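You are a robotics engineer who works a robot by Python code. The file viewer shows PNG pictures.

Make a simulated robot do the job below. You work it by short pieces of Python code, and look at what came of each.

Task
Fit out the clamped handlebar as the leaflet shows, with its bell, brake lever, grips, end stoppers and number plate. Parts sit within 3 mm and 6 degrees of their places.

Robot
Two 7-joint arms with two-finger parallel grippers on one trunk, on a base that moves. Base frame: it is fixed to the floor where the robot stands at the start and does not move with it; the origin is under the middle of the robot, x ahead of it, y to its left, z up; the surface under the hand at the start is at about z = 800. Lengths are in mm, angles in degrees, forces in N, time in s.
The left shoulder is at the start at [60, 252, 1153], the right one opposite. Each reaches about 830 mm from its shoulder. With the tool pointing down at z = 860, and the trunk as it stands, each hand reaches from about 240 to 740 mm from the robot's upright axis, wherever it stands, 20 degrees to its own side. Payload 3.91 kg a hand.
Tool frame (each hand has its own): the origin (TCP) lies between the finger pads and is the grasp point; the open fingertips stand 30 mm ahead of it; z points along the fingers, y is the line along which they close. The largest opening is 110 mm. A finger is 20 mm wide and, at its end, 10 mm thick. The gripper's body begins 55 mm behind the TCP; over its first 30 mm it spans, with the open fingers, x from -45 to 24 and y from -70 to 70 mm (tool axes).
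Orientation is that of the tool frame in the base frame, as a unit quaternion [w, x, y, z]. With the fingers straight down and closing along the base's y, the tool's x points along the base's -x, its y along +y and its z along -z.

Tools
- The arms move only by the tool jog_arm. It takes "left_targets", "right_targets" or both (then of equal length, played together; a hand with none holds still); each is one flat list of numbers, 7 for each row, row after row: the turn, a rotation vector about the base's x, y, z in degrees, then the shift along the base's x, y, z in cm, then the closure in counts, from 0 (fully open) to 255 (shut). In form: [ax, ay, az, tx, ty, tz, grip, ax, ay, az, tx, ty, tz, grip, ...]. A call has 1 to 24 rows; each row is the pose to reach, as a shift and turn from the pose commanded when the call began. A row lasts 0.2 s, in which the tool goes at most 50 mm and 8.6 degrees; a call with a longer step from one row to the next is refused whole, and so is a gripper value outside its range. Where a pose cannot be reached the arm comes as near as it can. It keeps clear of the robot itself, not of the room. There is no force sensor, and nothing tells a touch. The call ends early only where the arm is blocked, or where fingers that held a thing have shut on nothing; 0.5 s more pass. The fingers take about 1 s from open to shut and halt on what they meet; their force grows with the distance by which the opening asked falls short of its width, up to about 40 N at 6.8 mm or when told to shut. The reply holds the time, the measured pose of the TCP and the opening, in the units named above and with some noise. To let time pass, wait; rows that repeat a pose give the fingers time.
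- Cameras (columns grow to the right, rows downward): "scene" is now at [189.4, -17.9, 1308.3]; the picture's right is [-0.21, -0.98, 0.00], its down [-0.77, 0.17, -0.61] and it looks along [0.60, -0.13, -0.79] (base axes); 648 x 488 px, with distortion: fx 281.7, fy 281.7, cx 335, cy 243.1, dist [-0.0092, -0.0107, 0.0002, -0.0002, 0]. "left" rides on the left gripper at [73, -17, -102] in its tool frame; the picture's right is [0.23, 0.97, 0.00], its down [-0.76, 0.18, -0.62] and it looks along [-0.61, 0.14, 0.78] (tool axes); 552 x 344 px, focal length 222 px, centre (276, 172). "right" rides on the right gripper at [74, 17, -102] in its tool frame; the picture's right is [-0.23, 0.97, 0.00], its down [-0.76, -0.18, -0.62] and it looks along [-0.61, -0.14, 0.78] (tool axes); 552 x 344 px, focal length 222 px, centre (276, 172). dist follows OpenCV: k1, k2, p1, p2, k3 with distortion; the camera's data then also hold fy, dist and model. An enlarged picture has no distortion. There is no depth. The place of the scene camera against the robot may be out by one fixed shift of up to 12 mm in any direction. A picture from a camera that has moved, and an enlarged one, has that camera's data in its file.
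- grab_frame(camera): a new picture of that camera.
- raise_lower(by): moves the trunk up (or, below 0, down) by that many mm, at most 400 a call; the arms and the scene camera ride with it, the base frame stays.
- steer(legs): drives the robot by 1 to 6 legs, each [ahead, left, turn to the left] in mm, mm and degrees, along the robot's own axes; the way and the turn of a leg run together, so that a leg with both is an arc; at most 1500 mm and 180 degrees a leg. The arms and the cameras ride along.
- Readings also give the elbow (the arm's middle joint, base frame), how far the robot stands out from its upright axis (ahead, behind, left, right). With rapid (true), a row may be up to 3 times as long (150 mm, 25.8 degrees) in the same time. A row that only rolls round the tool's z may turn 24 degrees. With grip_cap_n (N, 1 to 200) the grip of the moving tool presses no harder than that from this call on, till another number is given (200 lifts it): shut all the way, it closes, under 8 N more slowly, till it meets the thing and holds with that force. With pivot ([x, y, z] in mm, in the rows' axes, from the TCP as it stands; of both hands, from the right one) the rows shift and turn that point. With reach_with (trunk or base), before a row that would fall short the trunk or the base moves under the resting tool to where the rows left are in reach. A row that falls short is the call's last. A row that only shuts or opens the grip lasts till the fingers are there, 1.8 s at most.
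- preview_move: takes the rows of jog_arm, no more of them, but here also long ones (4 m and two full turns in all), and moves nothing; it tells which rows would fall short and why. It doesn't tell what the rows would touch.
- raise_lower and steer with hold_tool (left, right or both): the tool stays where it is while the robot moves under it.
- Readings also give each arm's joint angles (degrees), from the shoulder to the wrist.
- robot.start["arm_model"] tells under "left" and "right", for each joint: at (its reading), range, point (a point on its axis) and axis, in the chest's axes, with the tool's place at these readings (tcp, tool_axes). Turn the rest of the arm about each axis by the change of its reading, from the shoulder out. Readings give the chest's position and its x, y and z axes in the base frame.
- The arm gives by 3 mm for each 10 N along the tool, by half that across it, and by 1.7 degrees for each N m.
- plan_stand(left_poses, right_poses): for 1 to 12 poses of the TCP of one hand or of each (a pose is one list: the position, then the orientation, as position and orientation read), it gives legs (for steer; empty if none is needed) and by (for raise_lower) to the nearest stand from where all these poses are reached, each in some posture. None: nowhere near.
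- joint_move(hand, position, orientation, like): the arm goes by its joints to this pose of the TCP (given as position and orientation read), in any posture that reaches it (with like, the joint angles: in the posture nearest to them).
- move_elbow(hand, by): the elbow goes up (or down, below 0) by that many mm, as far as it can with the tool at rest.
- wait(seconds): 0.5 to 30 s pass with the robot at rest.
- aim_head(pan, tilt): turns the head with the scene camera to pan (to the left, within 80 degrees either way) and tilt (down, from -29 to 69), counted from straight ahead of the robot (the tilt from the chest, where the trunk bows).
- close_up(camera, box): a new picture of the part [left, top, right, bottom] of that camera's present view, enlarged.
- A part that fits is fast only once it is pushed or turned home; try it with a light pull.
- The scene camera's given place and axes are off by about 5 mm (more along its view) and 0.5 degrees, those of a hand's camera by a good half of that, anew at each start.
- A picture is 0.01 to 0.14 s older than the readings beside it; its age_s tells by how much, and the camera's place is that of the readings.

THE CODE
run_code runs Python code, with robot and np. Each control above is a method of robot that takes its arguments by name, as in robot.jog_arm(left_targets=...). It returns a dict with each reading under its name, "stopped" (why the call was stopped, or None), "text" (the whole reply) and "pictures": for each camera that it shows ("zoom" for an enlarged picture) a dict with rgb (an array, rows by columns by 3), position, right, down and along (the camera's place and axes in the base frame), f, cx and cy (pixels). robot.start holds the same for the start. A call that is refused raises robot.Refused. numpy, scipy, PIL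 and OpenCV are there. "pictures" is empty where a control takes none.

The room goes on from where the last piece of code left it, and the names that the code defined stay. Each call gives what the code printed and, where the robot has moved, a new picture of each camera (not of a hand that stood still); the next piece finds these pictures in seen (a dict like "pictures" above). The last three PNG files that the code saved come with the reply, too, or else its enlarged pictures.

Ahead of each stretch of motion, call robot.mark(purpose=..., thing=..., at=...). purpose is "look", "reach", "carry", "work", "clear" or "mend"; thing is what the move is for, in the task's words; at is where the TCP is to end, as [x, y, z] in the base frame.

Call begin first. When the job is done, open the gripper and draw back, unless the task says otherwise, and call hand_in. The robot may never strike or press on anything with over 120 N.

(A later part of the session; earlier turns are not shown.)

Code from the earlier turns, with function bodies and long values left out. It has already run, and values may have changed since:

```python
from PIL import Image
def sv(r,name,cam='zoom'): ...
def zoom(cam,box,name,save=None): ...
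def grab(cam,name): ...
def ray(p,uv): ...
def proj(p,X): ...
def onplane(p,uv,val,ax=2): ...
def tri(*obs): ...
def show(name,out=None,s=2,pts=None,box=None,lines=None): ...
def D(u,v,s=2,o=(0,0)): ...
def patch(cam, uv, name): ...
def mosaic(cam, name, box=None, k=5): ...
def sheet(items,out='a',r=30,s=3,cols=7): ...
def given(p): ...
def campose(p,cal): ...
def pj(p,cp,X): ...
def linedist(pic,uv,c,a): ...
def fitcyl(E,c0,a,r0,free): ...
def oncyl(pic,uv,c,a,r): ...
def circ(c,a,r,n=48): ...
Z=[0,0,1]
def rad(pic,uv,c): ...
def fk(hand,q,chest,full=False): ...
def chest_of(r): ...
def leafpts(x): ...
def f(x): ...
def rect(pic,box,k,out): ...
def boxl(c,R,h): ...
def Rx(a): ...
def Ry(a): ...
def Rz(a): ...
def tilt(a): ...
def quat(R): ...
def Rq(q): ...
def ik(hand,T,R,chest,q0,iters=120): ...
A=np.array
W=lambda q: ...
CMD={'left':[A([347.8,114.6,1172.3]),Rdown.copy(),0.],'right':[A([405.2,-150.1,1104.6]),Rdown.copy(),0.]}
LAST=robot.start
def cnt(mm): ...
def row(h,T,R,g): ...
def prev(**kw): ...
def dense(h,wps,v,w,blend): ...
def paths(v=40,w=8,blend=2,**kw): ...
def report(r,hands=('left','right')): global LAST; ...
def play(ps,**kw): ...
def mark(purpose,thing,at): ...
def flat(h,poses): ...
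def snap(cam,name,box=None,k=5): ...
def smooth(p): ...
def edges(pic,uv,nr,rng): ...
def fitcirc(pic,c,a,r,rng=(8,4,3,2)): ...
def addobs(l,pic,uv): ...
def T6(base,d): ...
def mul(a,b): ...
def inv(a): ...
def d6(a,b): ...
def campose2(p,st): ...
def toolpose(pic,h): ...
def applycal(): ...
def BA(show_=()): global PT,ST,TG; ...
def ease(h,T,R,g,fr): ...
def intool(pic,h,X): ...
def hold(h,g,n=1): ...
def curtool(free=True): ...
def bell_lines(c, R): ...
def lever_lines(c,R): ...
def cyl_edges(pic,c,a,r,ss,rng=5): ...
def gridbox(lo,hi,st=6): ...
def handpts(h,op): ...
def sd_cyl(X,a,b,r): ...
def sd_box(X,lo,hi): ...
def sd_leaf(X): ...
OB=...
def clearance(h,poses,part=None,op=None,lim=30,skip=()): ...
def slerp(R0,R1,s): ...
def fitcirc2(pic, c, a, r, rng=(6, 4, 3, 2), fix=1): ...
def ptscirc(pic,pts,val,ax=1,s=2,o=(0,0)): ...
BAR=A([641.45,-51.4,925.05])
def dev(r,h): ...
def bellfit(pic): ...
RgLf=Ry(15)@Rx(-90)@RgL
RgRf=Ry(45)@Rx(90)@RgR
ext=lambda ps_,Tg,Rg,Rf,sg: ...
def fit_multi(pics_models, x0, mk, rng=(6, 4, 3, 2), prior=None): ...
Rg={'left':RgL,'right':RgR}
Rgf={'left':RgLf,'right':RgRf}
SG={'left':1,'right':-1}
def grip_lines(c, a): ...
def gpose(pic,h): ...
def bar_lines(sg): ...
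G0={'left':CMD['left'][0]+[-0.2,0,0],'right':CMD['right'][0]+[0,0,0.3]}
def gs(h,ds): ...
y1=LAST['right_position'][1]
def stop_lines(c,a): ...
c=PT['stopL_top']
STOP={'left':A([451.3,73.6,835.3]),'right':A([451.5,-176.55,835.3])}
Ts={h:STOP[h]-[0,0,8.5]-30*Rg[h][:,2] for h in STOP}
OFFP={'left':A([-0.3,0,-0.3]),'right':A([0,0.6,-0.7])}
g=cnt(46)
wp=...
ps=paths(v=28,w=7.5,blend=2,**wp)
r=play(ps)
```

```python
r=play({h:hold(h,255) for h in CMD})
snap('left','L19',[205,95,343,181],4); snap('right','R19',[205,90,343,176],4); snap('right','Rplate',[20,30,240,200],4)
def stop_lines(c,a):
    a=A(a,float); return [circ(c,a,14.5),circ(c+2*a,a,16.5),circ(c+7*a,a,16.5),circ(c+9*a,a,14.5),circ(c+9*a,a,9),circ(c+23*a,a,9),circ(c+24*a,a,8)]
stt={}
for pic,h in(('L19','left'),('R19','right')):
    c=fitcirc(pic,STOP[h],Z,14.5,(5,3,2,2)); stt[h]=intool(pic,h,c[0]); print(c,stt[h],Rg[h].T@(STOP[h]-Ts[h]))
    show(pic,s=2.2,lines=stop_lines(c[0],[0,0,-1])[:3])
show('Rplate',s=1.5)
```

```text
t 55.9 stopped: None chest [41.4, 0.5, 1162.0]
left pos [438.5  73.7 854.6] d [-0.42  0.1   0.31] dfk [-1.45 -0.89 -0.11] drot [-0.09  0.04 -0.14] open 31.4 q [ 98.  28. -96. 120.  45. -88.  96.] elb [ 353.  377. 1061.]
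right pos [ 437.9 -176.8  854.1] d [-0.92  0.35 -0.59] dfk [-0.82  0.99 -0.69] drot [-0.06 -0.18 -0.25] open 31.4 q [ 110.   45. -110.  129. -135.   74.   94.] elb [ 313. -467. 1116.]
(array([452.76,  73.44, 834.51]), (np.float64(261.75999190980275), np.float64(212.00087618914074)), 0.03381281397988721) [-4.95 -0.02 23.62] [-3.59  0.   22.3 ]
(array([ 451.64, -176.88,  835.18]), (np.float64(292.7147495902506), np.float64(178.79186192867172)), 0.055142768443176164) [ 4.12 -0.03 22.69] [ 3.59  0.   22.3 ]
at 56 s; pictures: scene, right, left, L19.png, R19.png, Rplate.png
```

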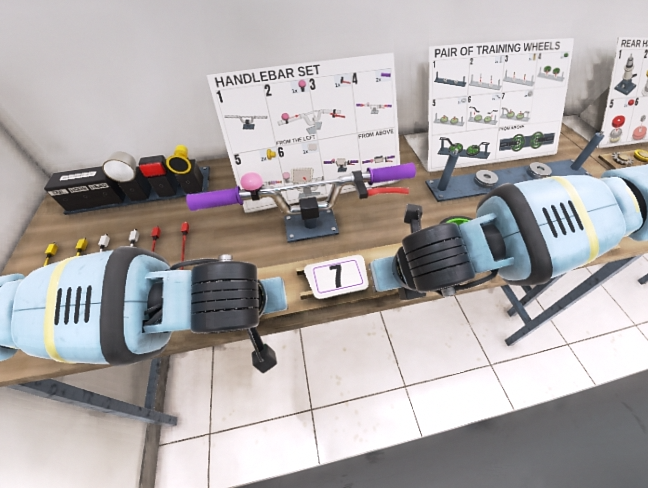

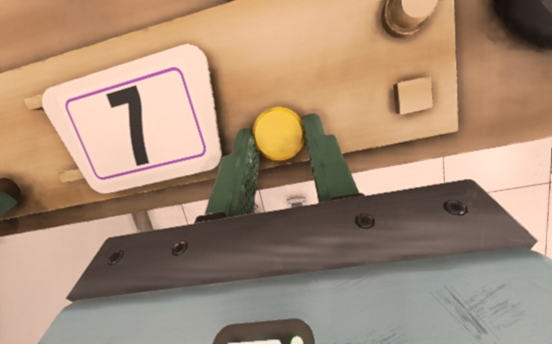

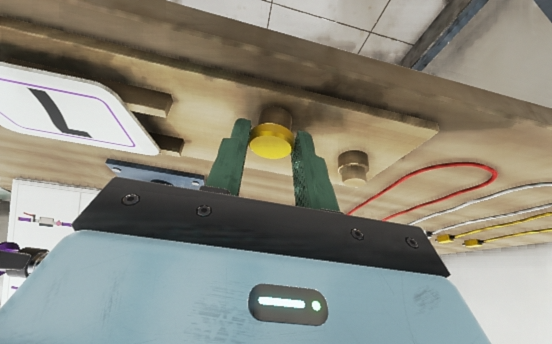

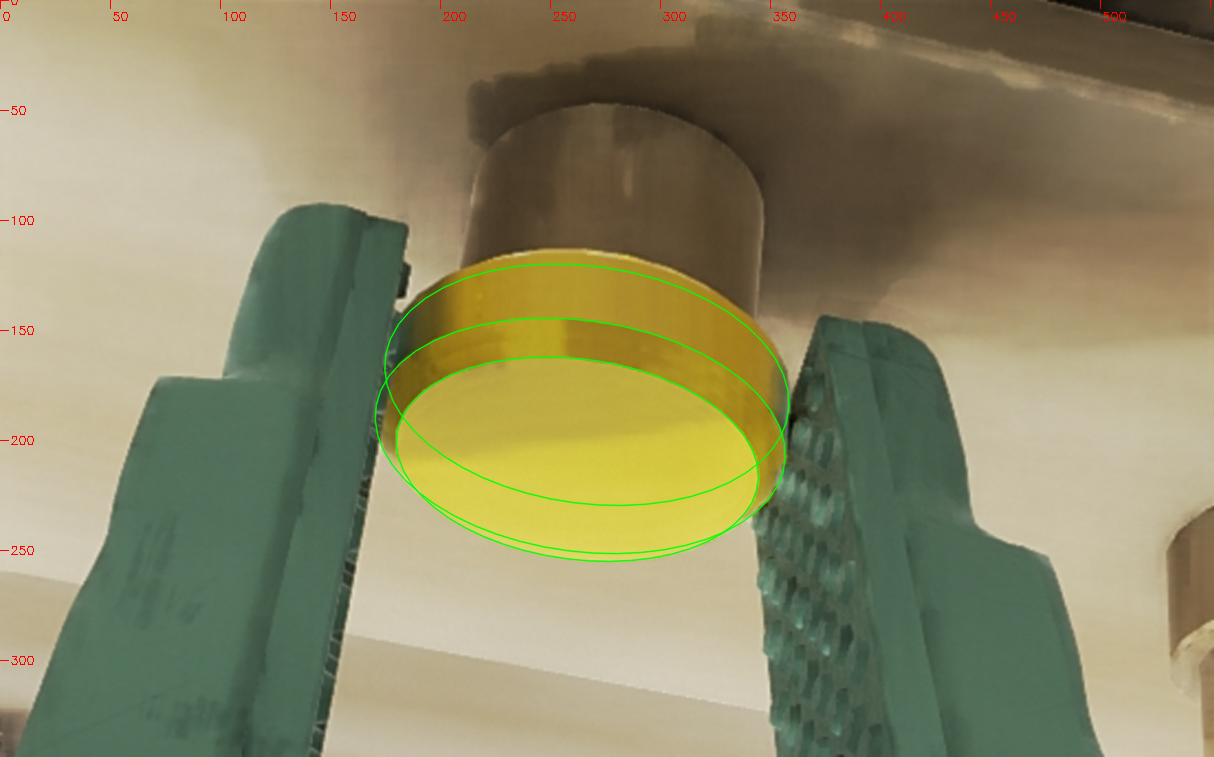

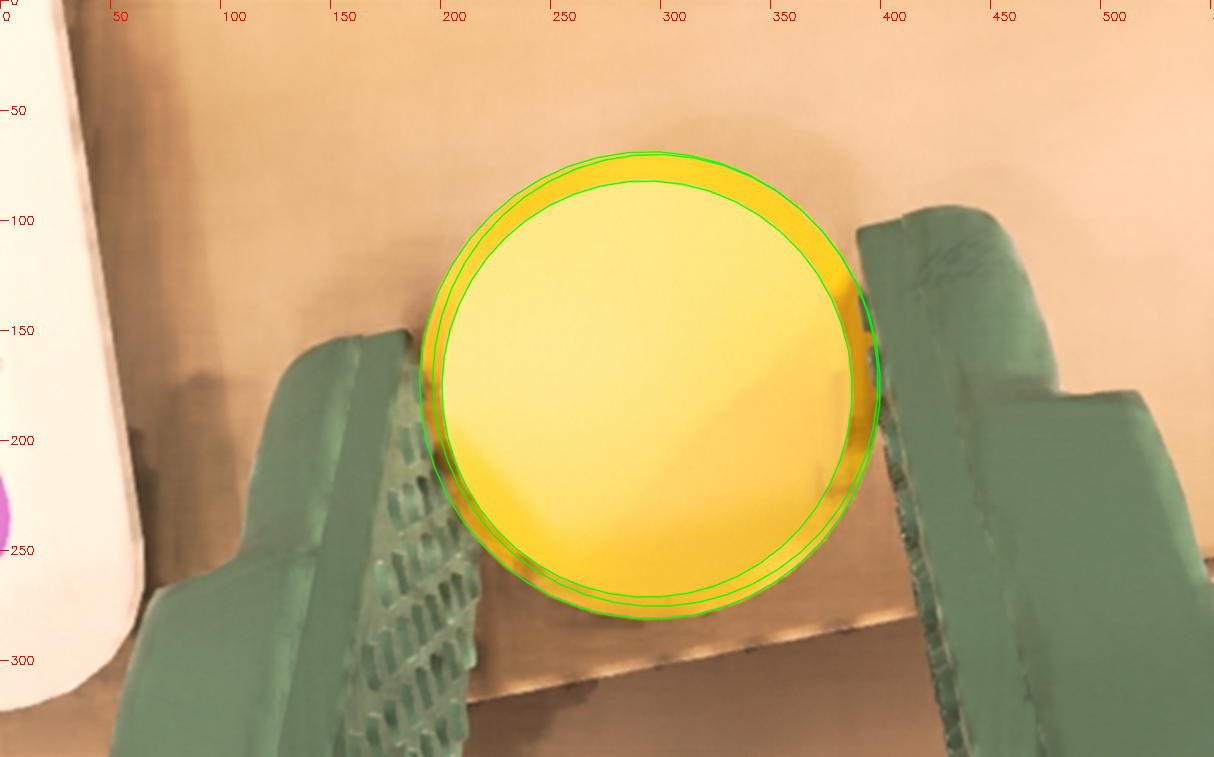

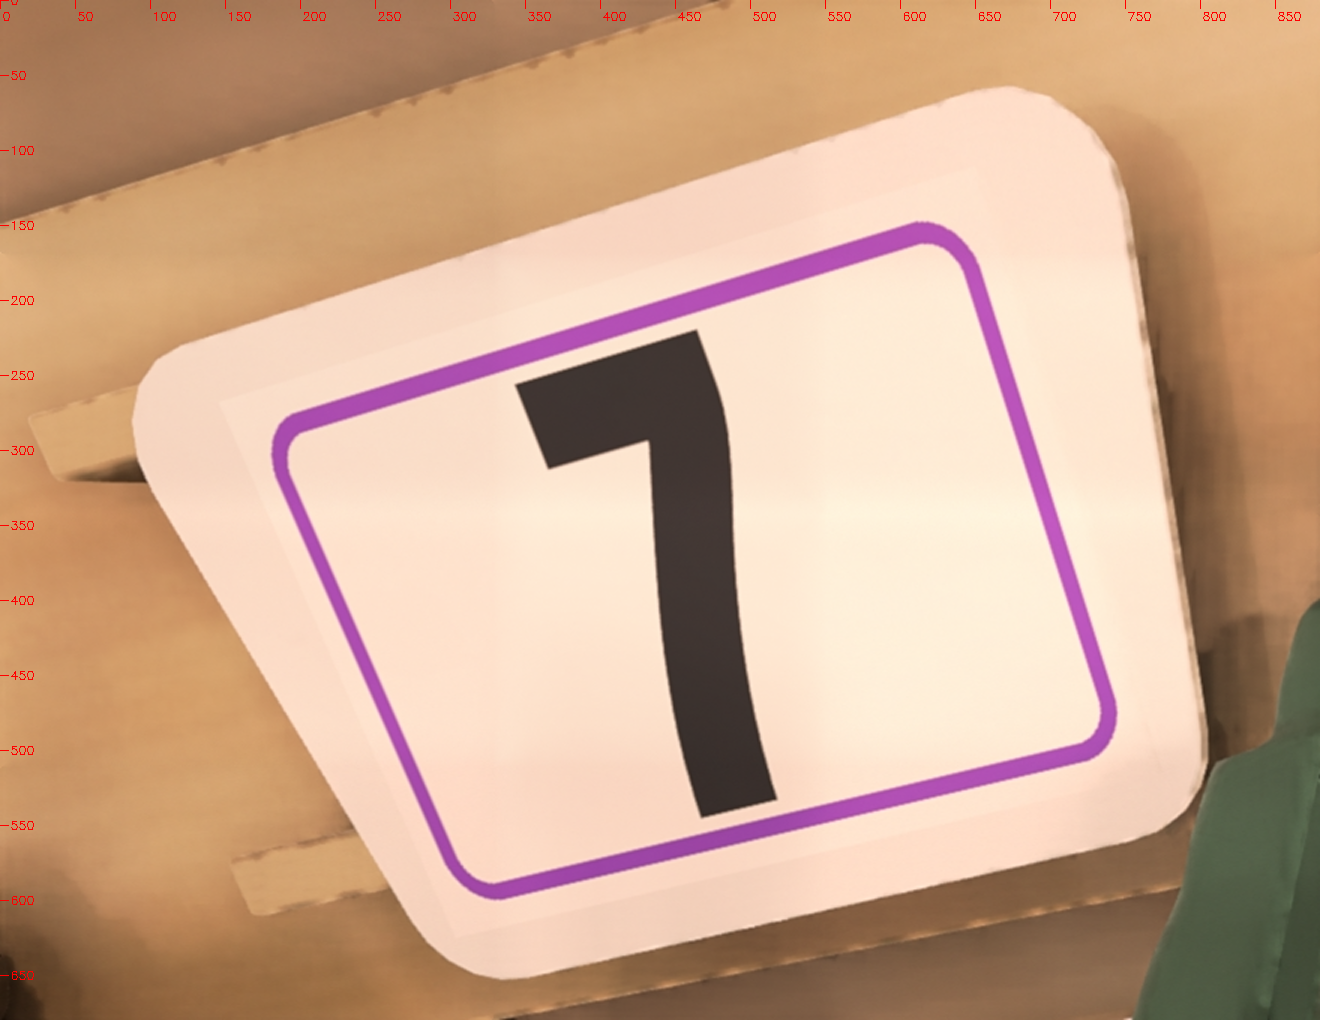

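```python
stt['left']=A([-4.3,-0.05,22.7]); stt['right']=A([4.2,0,22.5])
spts={h:np.vstack([circ([0,0,-z],Z,r_,16) for z,r_ in((0,16.5),(9,16.5),(24,9))])@Rg[h]+stt[h] for h in stt}
OB.pop('stopL');OB.pop('stopR')
OB['sockets']=lambda X:np.minimum(sd_cyl(X,[451.3,73.6,809],[451.3,73.6,826.3],12),sd_cyl(X,[451.5,-176.5,809],[451.5,-176.5,826.3],12))
OFF={'left':A([-0.3,0,-0.9]),'right':A([-0.3,0,-0.95])}
Ts0={h:BAR+[0,SG[h]*261,0]-Rgf[h]@stt[h]-OFF[h] for h in stt}
wp={h:[(CMD[h][0]+[0,0,48],Rg[h],255),(A([520,BAR[1]+SG[h]*230,940]),slerp(Rg[h],Rgf[h],.5),255),(Ts0[h]+[-20,SG[h]*16,6],slerp(Rg[h],Rgf[h],.92),255),(Ts0[h],Rgf[h],255)] for h in stt}
ps=paths(v=22,w=7,**wp); print(len(ps['left']),prev(**ps)); print([ (p[0]-CMD['left'][0]).round(1) for p in ps['left'][:4]],[ (p[0]-CMD['right'][0]).round(1) for p in ps['right'][:4]])
for h in stt: clearance(h,ps[h],spts[h],31)
```

```text
19 every row is in reach
[array([0. , 0. , 4.7]), array([ 0. ,  0. , 18.5]), array([ 1. ,  1.3, 37.1]), array([ 6.8,  8.8, 49.7])] [array([0. , 0. , 5.2]), array([ 0. ,  0. , 20.6]), array([ 1.5, -1.9, 39.7]), array([  8.2, -10.5,  51.2])]
left [((-4.1, 1), ('part', 'sockets')), ((2.1, 0), ('part', 'board')), ((3.9, 0), ('fing', 'sockets')), ((8.0, 18), ('part', 'grips')), ((10.0, 18), ('part', 'bar')), ((12.1, 0), ('part', 'table')), ((13.4, 0), ('fing', 'board')), ((19.4, 18), ('fing', 'grips')), ((22.3, 18), ('fing', 'bar')), ((23.4, 0), ('fing', 'table'))]
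right [((-3.9, 1), ('part', 'sockets')), ((2.8, 0), ('part', 'board')), ((3.5, 0), ('fing', 'sockets')), ((8.0, 18), ('part', 'grips')), ((10.0, 18), ('part', 'bar')), ((11.7, 0), ('fing', 'plate')), ((12.8, 0), ('part', 'table')), ((14.0, 0), ('fing', 'board')), ((19.3, 18), ('fing', 'grips')), ((20.7, 0), ('part', 'plate')), ((20.8, 11), ('fing', 'lever')), ((22.3, 18), ('fing', 'bar')), ((22.7, 12), ('part', 'lever')), ((24.0, 0), ('fing', 'table'))]
at 56 s; pictures: scene
```

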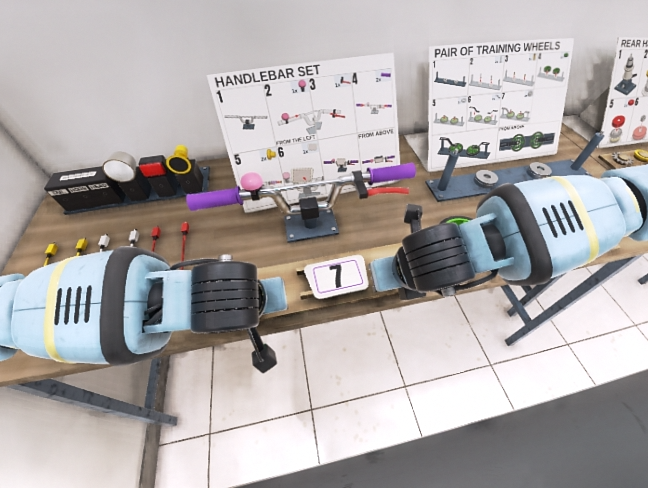

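```python
mark('carry','end stoppers',Ts0['left'])
r=play(ps)
snap('left','L20',[205,50,343,181],4); snap('right','R20',[205,85,343,171],5); snap('scene','S20L',[130,160,238,241],6); snap('scene','S20R',[370,130,478,211],6)
def spose(pic,h): t,R=toolpose(pic,h); return t+R@stt[h],R@Rg[h].T@[0,0,-1]
print(spose('L20','left'),spose('R20','right'))
gl=lambda sg:grip_lines(BAR+[0,sg*229,0],[0,-sg,0])[:3]
show('L20','a',s=2.2,lines=stop_lines(*spose('L20','left'))+gl(1)); show('R20','b',s=2,lines=stop_lines(*spose('R20','right'))[:3]+gl(-1))
show('S20L','c',s=3,box=(180,150,420,350),lines=stop_lines(*spose('L20','left'))+gl(1)); i1=A(Image.open('c.png'))
show('S20R','c',s=3,box=(200,130,440,330),lines=stop_lines(*spose('R20','right'))+gl(-1)); Image.fromarray(np.hstack([i1,A(Image.open('c.png'))])).save('c.png')
```

```text
t 60.2 stopped: None chest [42.2, 0.1, 1161.6]
left pos [628.7 228.1 927.3] d [-0.01 -0.26 -2.09] dfk [ 0.15  0.91 -2.03] drot [-0.22 -0.07  0.07] open 31.4 q [ 68.  43. -46.  72. 142. -49.  15.] elb [250. 464. 980.]
right pos [ 633.7 -332.3  934.9] d [ 1.37 -1.28 -0.52] dfk [ 1.45  0.52 -1.13] drot [ 0.05 -0.41  0.09] open 31.4 q [ 93.  51. -79.  54. -20.  66.  34.] elb [ 277. -492. 1070.]
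(array([641.58, 209.7 , 924.75]), array([ 0., -1.,  0.])) (array([ 641.98, -312.5 ,  925.13]), array([-0.,  1.,  0.]))
at 60 s; pictures: scene, right, left, a.png, b.png, c.png
```

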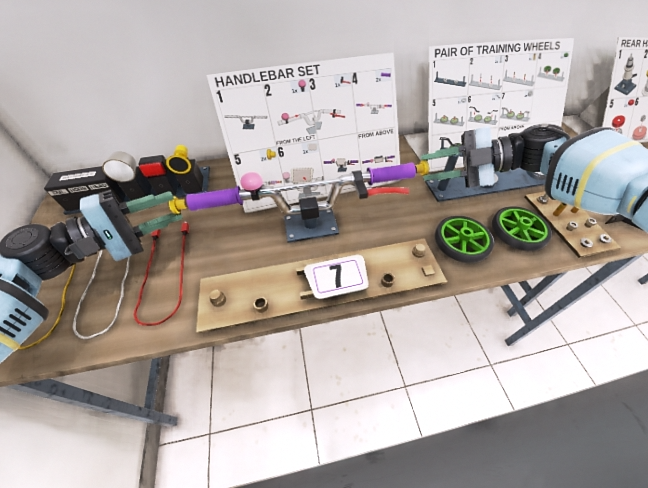

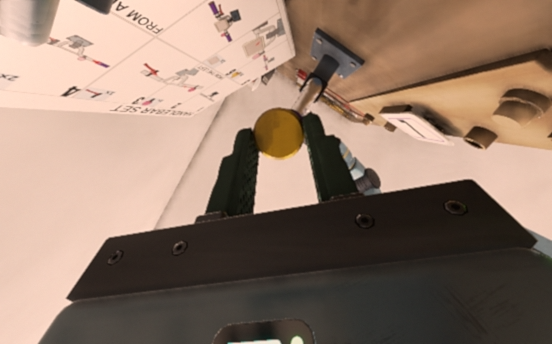

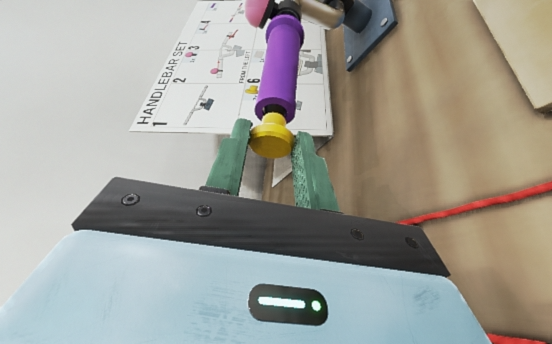

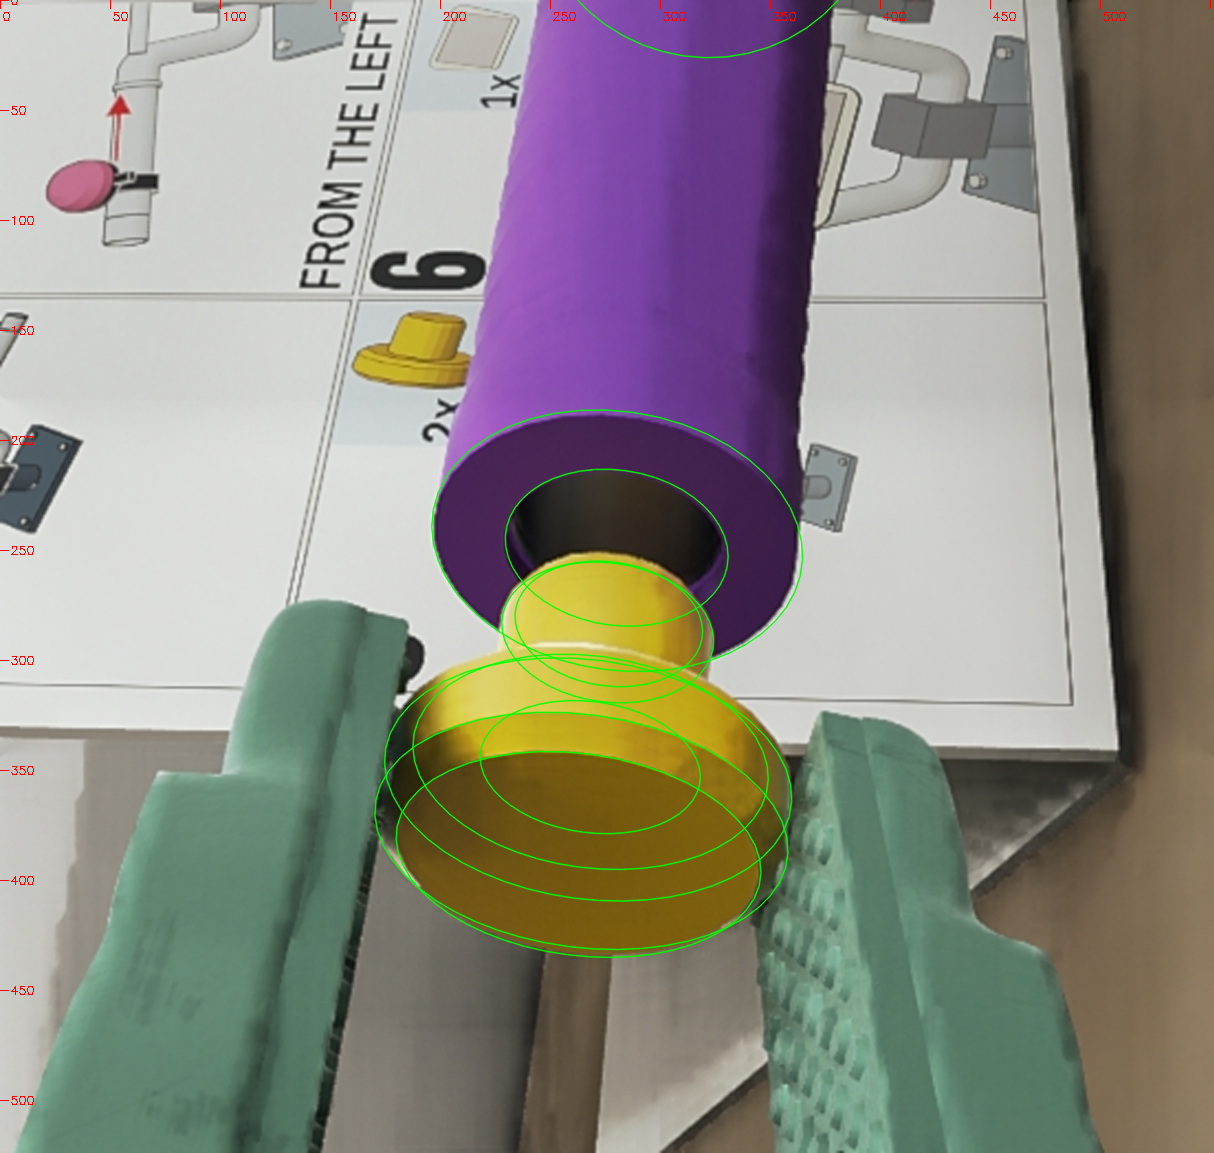

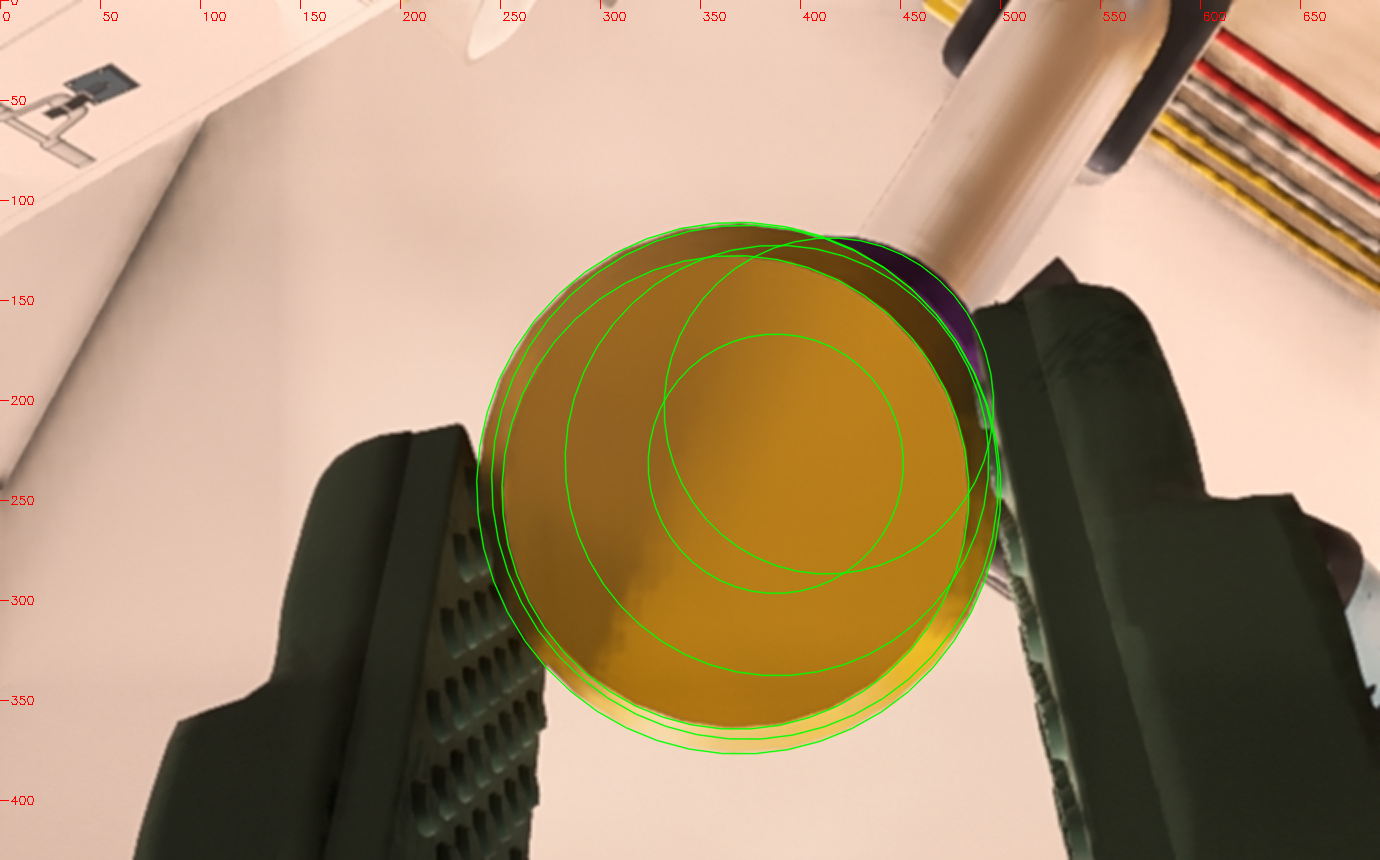

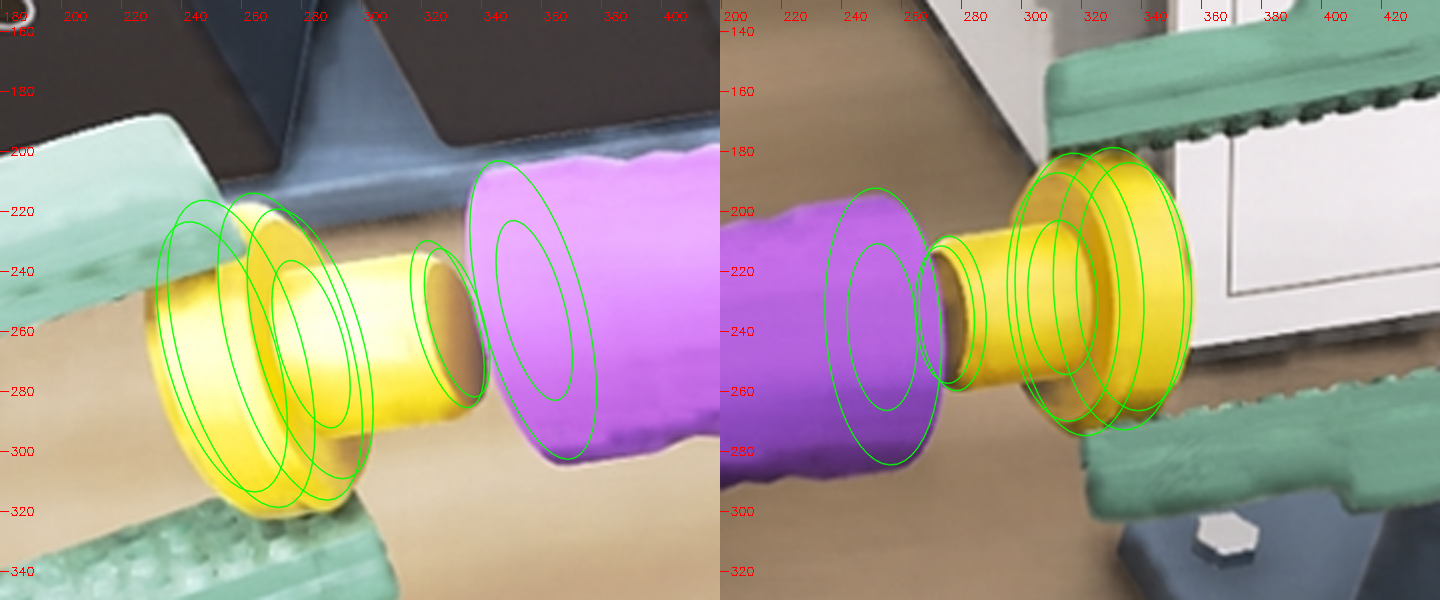

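```python
G0={'left':CMD['left'][0]+[0.9,0,0.05],'right':CMD['right'][0]+[-0.5,0,-0.1]}
mark('work','end stoppers',G0['left']-[0,23.5,0])
r=play(gs('left',(3,6,8.5,10.5,12.5,15)))
if not r['stopped'] and abs(dev(r,'left')[1])<2:
    r=play(gs('left',(18,21,23.5,25.5,27,28.5)))
snap('left','L21',[205,50,343,181],4); snap('scene','S21',[130,160,238,241],6)
print(spose('L21','left'))
show('L21','a',s=2,lines=stop_lines(*spose('L21','left'))[:1]); show('S21','c',s=4,box=(220,150,460,350),lines=stop_lines(BAR+[0,238.5,0],[0,-1,0])[:1])
```

```text
t 61.7 stopped: None chest [42.3, 0.1, 1161.6]
left pos [629.5 214.  930. ] d [-0.11  0.64  0.56] dfk [0.1  0.21 0.16] drot [ 0.07  0.   -0.13] open 31.4 q [ 69.  42. -46.  74. 140. -47.  17.] elb [254. 460. 978.]
t 63.0 stopped: None chest [41.4, 2.3, 1160.8]
left pos [628.7 207.1 930.5] d [-0.91  7.24  1.06] dfk [-0.91  8.07 -2.54] drot [-0.05  0.04  0.29] open 31.4 q [ 68.  42. -47.  74. 140. -46.  17.] elb [256. 456. 974.]
(array([641.84, 188.82, 925.26]), array([ 0.01, -1.  ,  0.  ]))
at 63 s; pictures: scene, left, a.png, c.png
```

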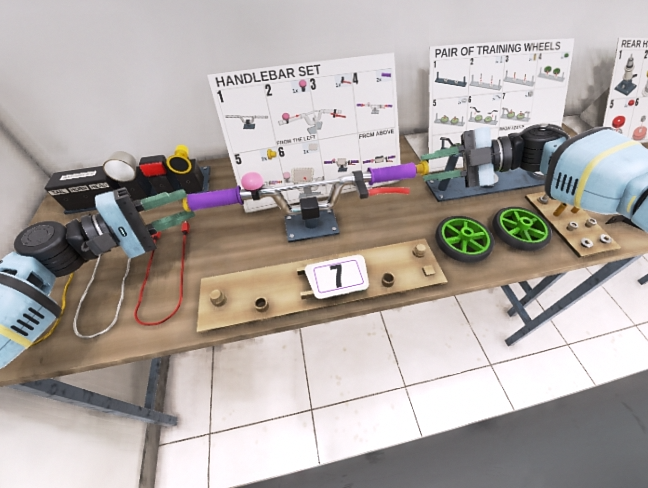

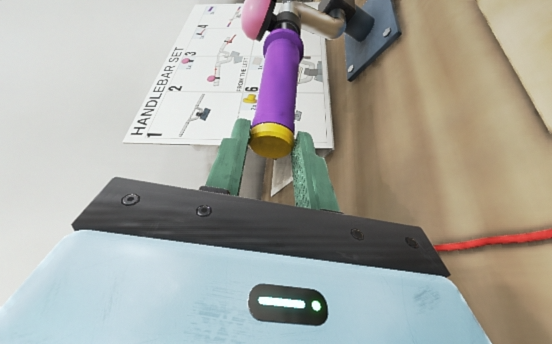

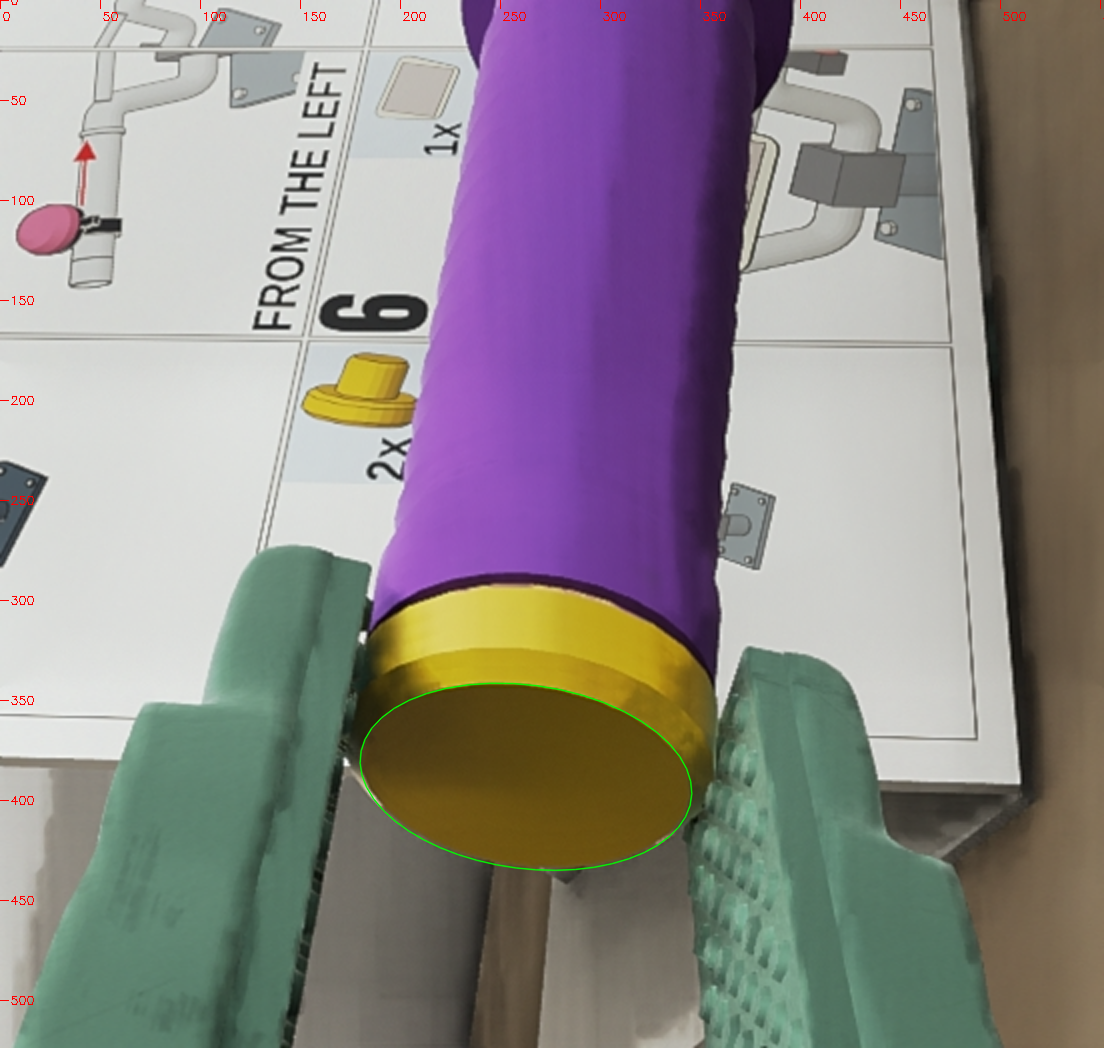

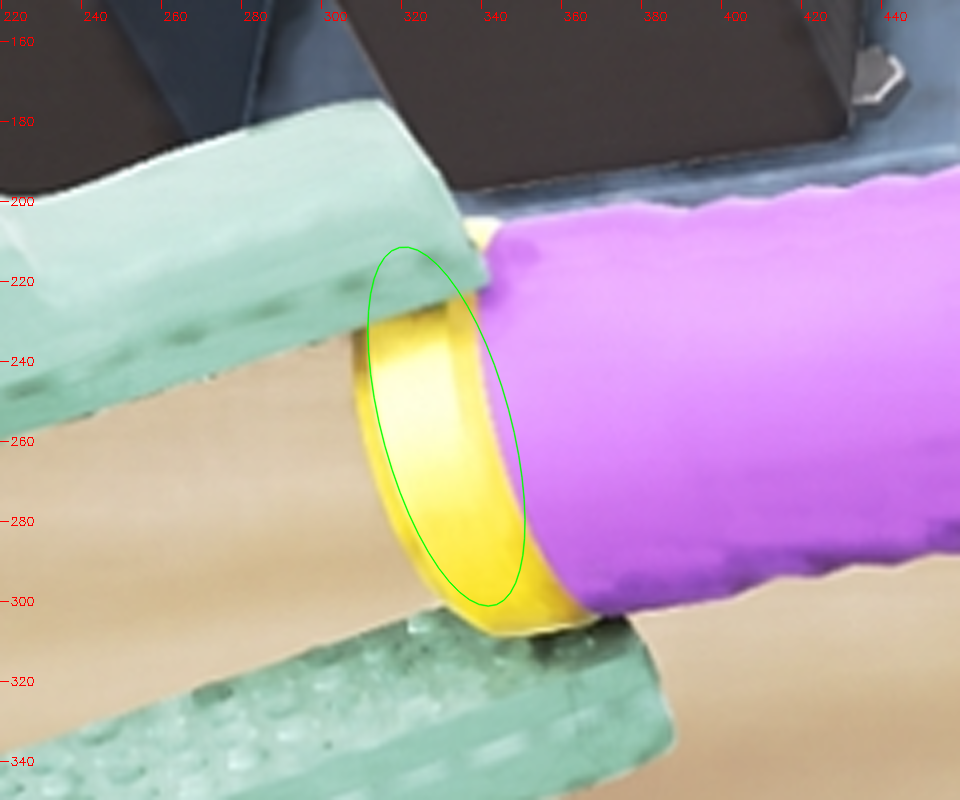

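```python
y1=LAST['left_position'][1]
r=play(gs('left',(24,20.5,18.2)))
print('moved',r['left_position'][1]-y1)
if abs(r['left_position'][1]-y1)<1:
    Tn=G0['left']-[0,21.5,0]
    mark('clear','end stoppers',Tn)
    r=play({'left':[(Tn,RgLf,255),(Tn,RgLf,cnt(56))]})
    mark('work','end stoppers',G0['right']+[0,22,0])
    r=play(gs('right',(3,6,8.5,10.5,12.5,15)))
    if not r['stopped'] and abs(dev(r,'right')[1])<2:
        r=play(gs('right',(18,20.5,22.5,24.5,26,27.5)))
snap('right','R22',[205,85,343,171],4); snap('scene','S22L',[130,160,238,241],6); snap('scene','S22R',[370,130,478,211],6)
print(spose('R22','right'))
show('R22','a',s=1.6,lines=stop_lines(*spose('R22','right'))[:1]); show('S22L','b',s=4,box=(220,150,460,350),lines=stop_lines(BAR+[0,239,0],[0,-1,0])[:1]); show('S22R','c',s=4,box=(160,130,400,330),lines=stop_lines(BAR-[0,239,0],[0,1,0])[:1])
```

```text
t 63.7 stopped: None chest [41.6, -1.4, 1162.4]
left pos [628.8 207.2 930.5] d [-0.81 -2.96  1.06] dfk [-0.98 -4.81 -0.35] drot [-0.24 -0.07 -0.09] open 31.4 q [ 68.  42. -46.  74. 140. -46.  17.] elb [256. 456. 974.]
moved 0.09999999999999432
t 64.4 stopped: None chest [40.7, 1.3, 1162.8]
left pos [629.5 205.7 928.6] d [-0.11 -1.16 -0.84] dfk [-1.69  1.08  0.41] drot [-0.24 -0.07 -0.09] open 56.3 q [ 68.  42. -46.  74. 140. -46.  17.] elb [256. 456. 974.]
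t 66.0 stopped: None chest [40.8, 1.3, 1162.8]
right pos [ 632.6 -316.6  934.8] d [ 0.77 -0.58 -0.52] dfk [-0.25  0.38  0.73] drot [0.   0.06 0.16] open 31.4 q [ 93.  51. -80.  57. -21.  63.  35.] elb [ 280. -492. 1069.]
t 67.3 stopped: None chest [42.4, -0.8, 1162.5]
right pos [ 631.8 -308.9  935.3] d [-0.03 -5.38 -0.02] dfk [ 0.84 -5.34 -0.89] drot [-0.11  0.03 -0.33] open 31.4 q [ 92.  51. -80.  60. -21.  61.  36.] elb [ 277. -491. 1068.]
(array([ 641.75, -290.34,  925.41]), array([ 0.01,  1.  , -0.  ]))
at 67 s; pictures: scene, right, left, a.png, b.png, c.png
```

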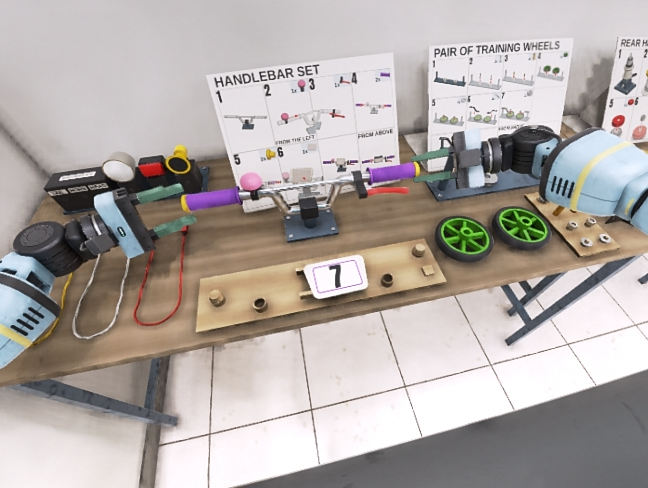

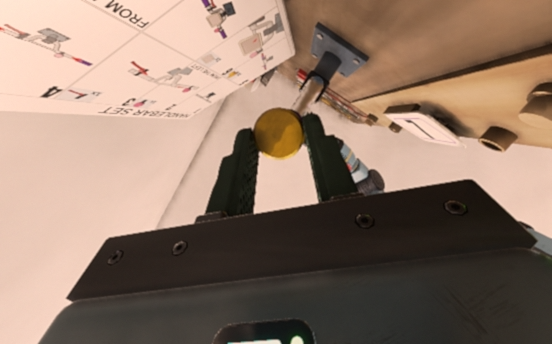

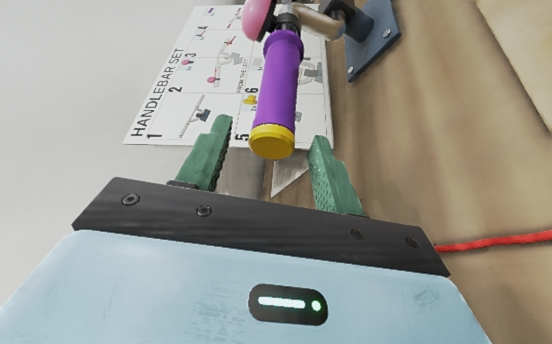

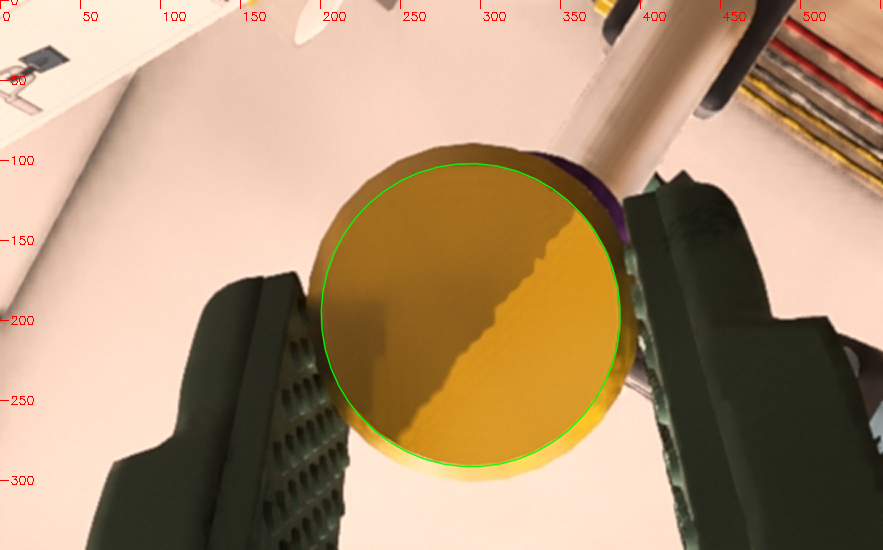

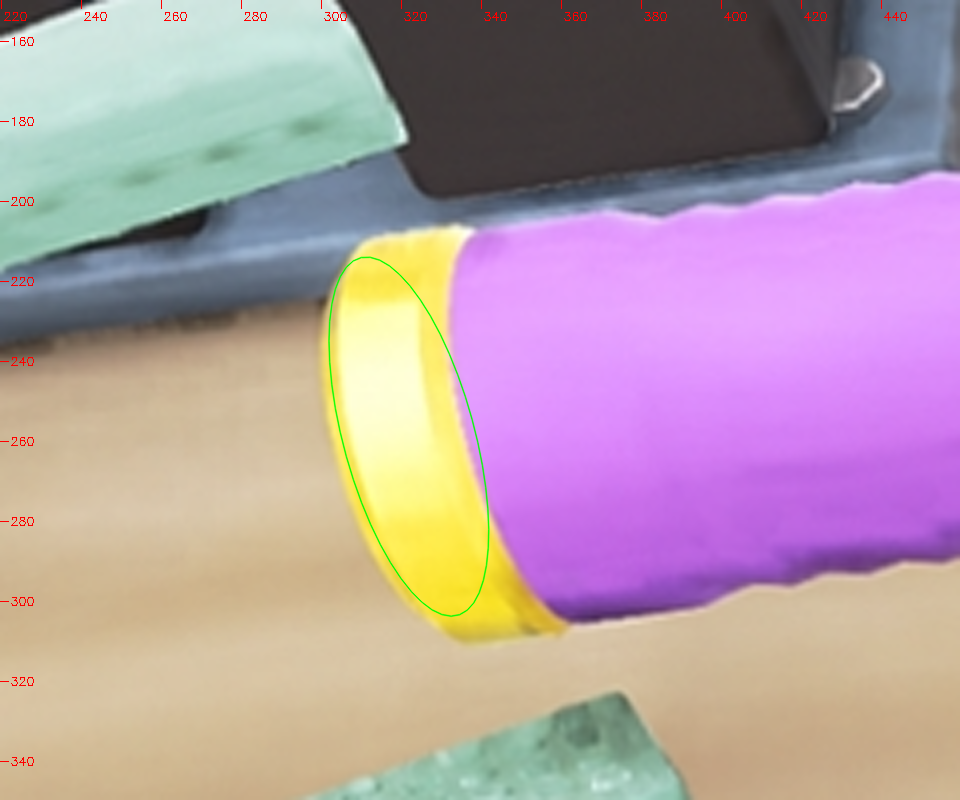

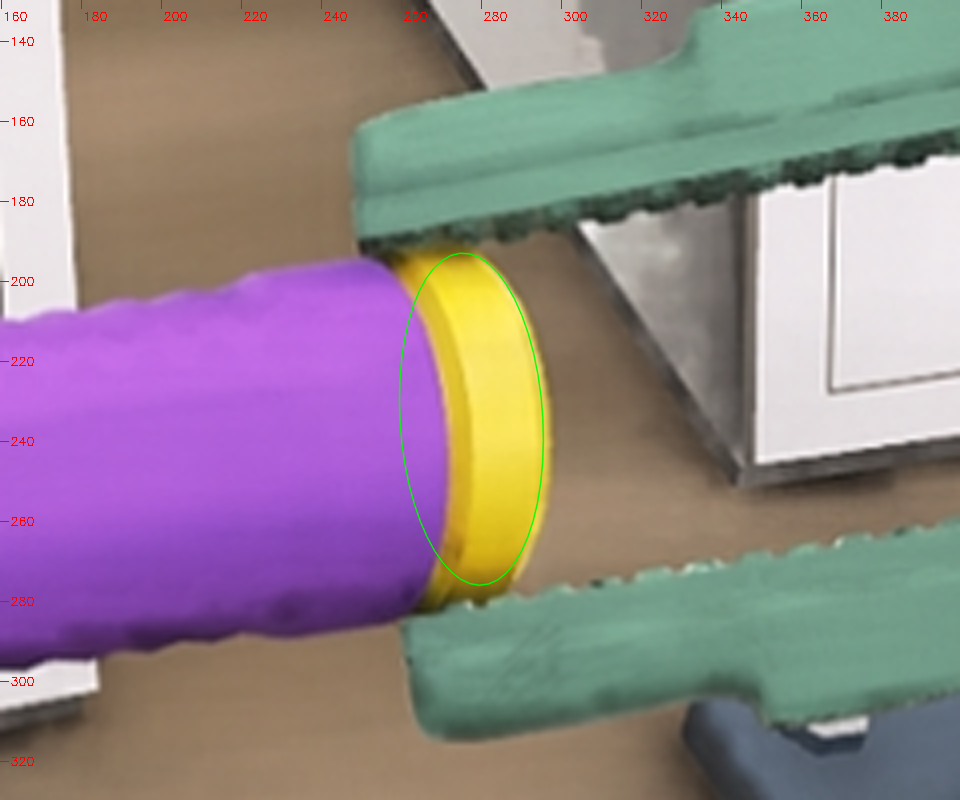

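```python
y1=LAST['right_position'][1]
r=play(gs('right',(24,21,18.8)))
print('moved',r['right_position'][1]-y1)
if abs(r['right_position'][1]-y1)<1:
    Tn=G0['right']+[0,22.1,0]
    mark('clear','end stoppers',Tn)
    r=play({'right':[(Tn,RgRf,255),(Tn,RgRf,cnt(70))]})
snap('right','Rclip2',[365,92,475,160],6); snap('scene','S23',[235,150,400,310],6); snap('left','L23',[120,0,345,160],6)
show('Rclip2','a',s=3,box=(100,30,580,340))
z=827.7
for pic,s,pts in(('Rplate',1.5,{'top':[(190,343),(560,224),(950,100)],'bot':[(540,976),(850,905),(1130,840)],'L':[(150,488),(405,905)],'R':[(1129,215),(1200,715)],'lab':[(220,400),(972,170),(458,937)],'7':[(702,818),(777,799),(697,330),(548,469)]}),('S_plate',2,{'top':[(320,354),(880,242)],'bot':[(460,766),(975,650)],'L':[(260,440),(370,712)],'R':[(972,292),(1023,580)]})):
    for k,v in pts.items(): print(pic,k,[onplane(pic,D(*u,s),z)[:2].round(1) for u in v])
print([PT[k] for k in('7a','7b','7c','7d')])
show('S23','b',s=1.3)
```

```text
t 68.1 stopped: None chest [41.7, 1.7, 1162.4]
right pos [ 631.9 -309.   935.2] d [ 0.07  3.22 -0.12] dfk [0.34 4.83 0.18] drot [ 0.19  0.17 -0.11] open 31.4 q [ 92.  51. -79.  59. -21.  62.  36.] elb [ 278. -490. 1070.]
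moved -0.10000000000002274
t 69.0 stopped: None chest [41.6, 1.3, 1162.4]
right pos [ 630.8 -309.   934. ] d [-1.03 -0.08 -1.32] dfk [-0.44  1.22 -1.71] drot [ 0.14  0.09 -0.17] open 70.5 q [ 92.  51. -79.  59. -21.  61.  36.] elb [ 278. -493. 1066.]
Rplate top [array([514.6, -30.9]), array([515.8, -79.9]), array([ 516.8, -126.7])]
Rplate bot [array([435.2, -42.3]), array([436.3, -86.1]), array([ 437.4, -122.9])]
Rplate L [array([501.1, -18.2]), array([447.3, -28.1])]
Rplate R [array([ 501.9, -142.1]), array([ 449.9, -135.2])]
Rplate lab [array([508.1, -31.7]), array([ 510. , -126.9]), array([442. , -33.4])]
Rplate 7 [array([450.2, -71.3]), array([450.6, -81.6]), array([502.1, -91.3]), array([492.2, -68.2])]
S_plate top [array([514.3, -30. ]), array([ 516.4, -128.6])]
S_plate bot [array([433.8, -39.2]), array([ 436.2, -122.9])]
S_plate L [array([499.6, -17.5]), array([446. , -27.1])]
S_plate R [array([ 502.9, -141.3]), array([ 446.8, -133.9])]
[array([450.  , -71.01, 827.74]), array([450.18, -81.13, 827.84]), array([501.66, -90.89, 827.76]), array([492.  , -67.98, 827.66])]
at 69 s; pictures: scene, right, a.png, b.png
```

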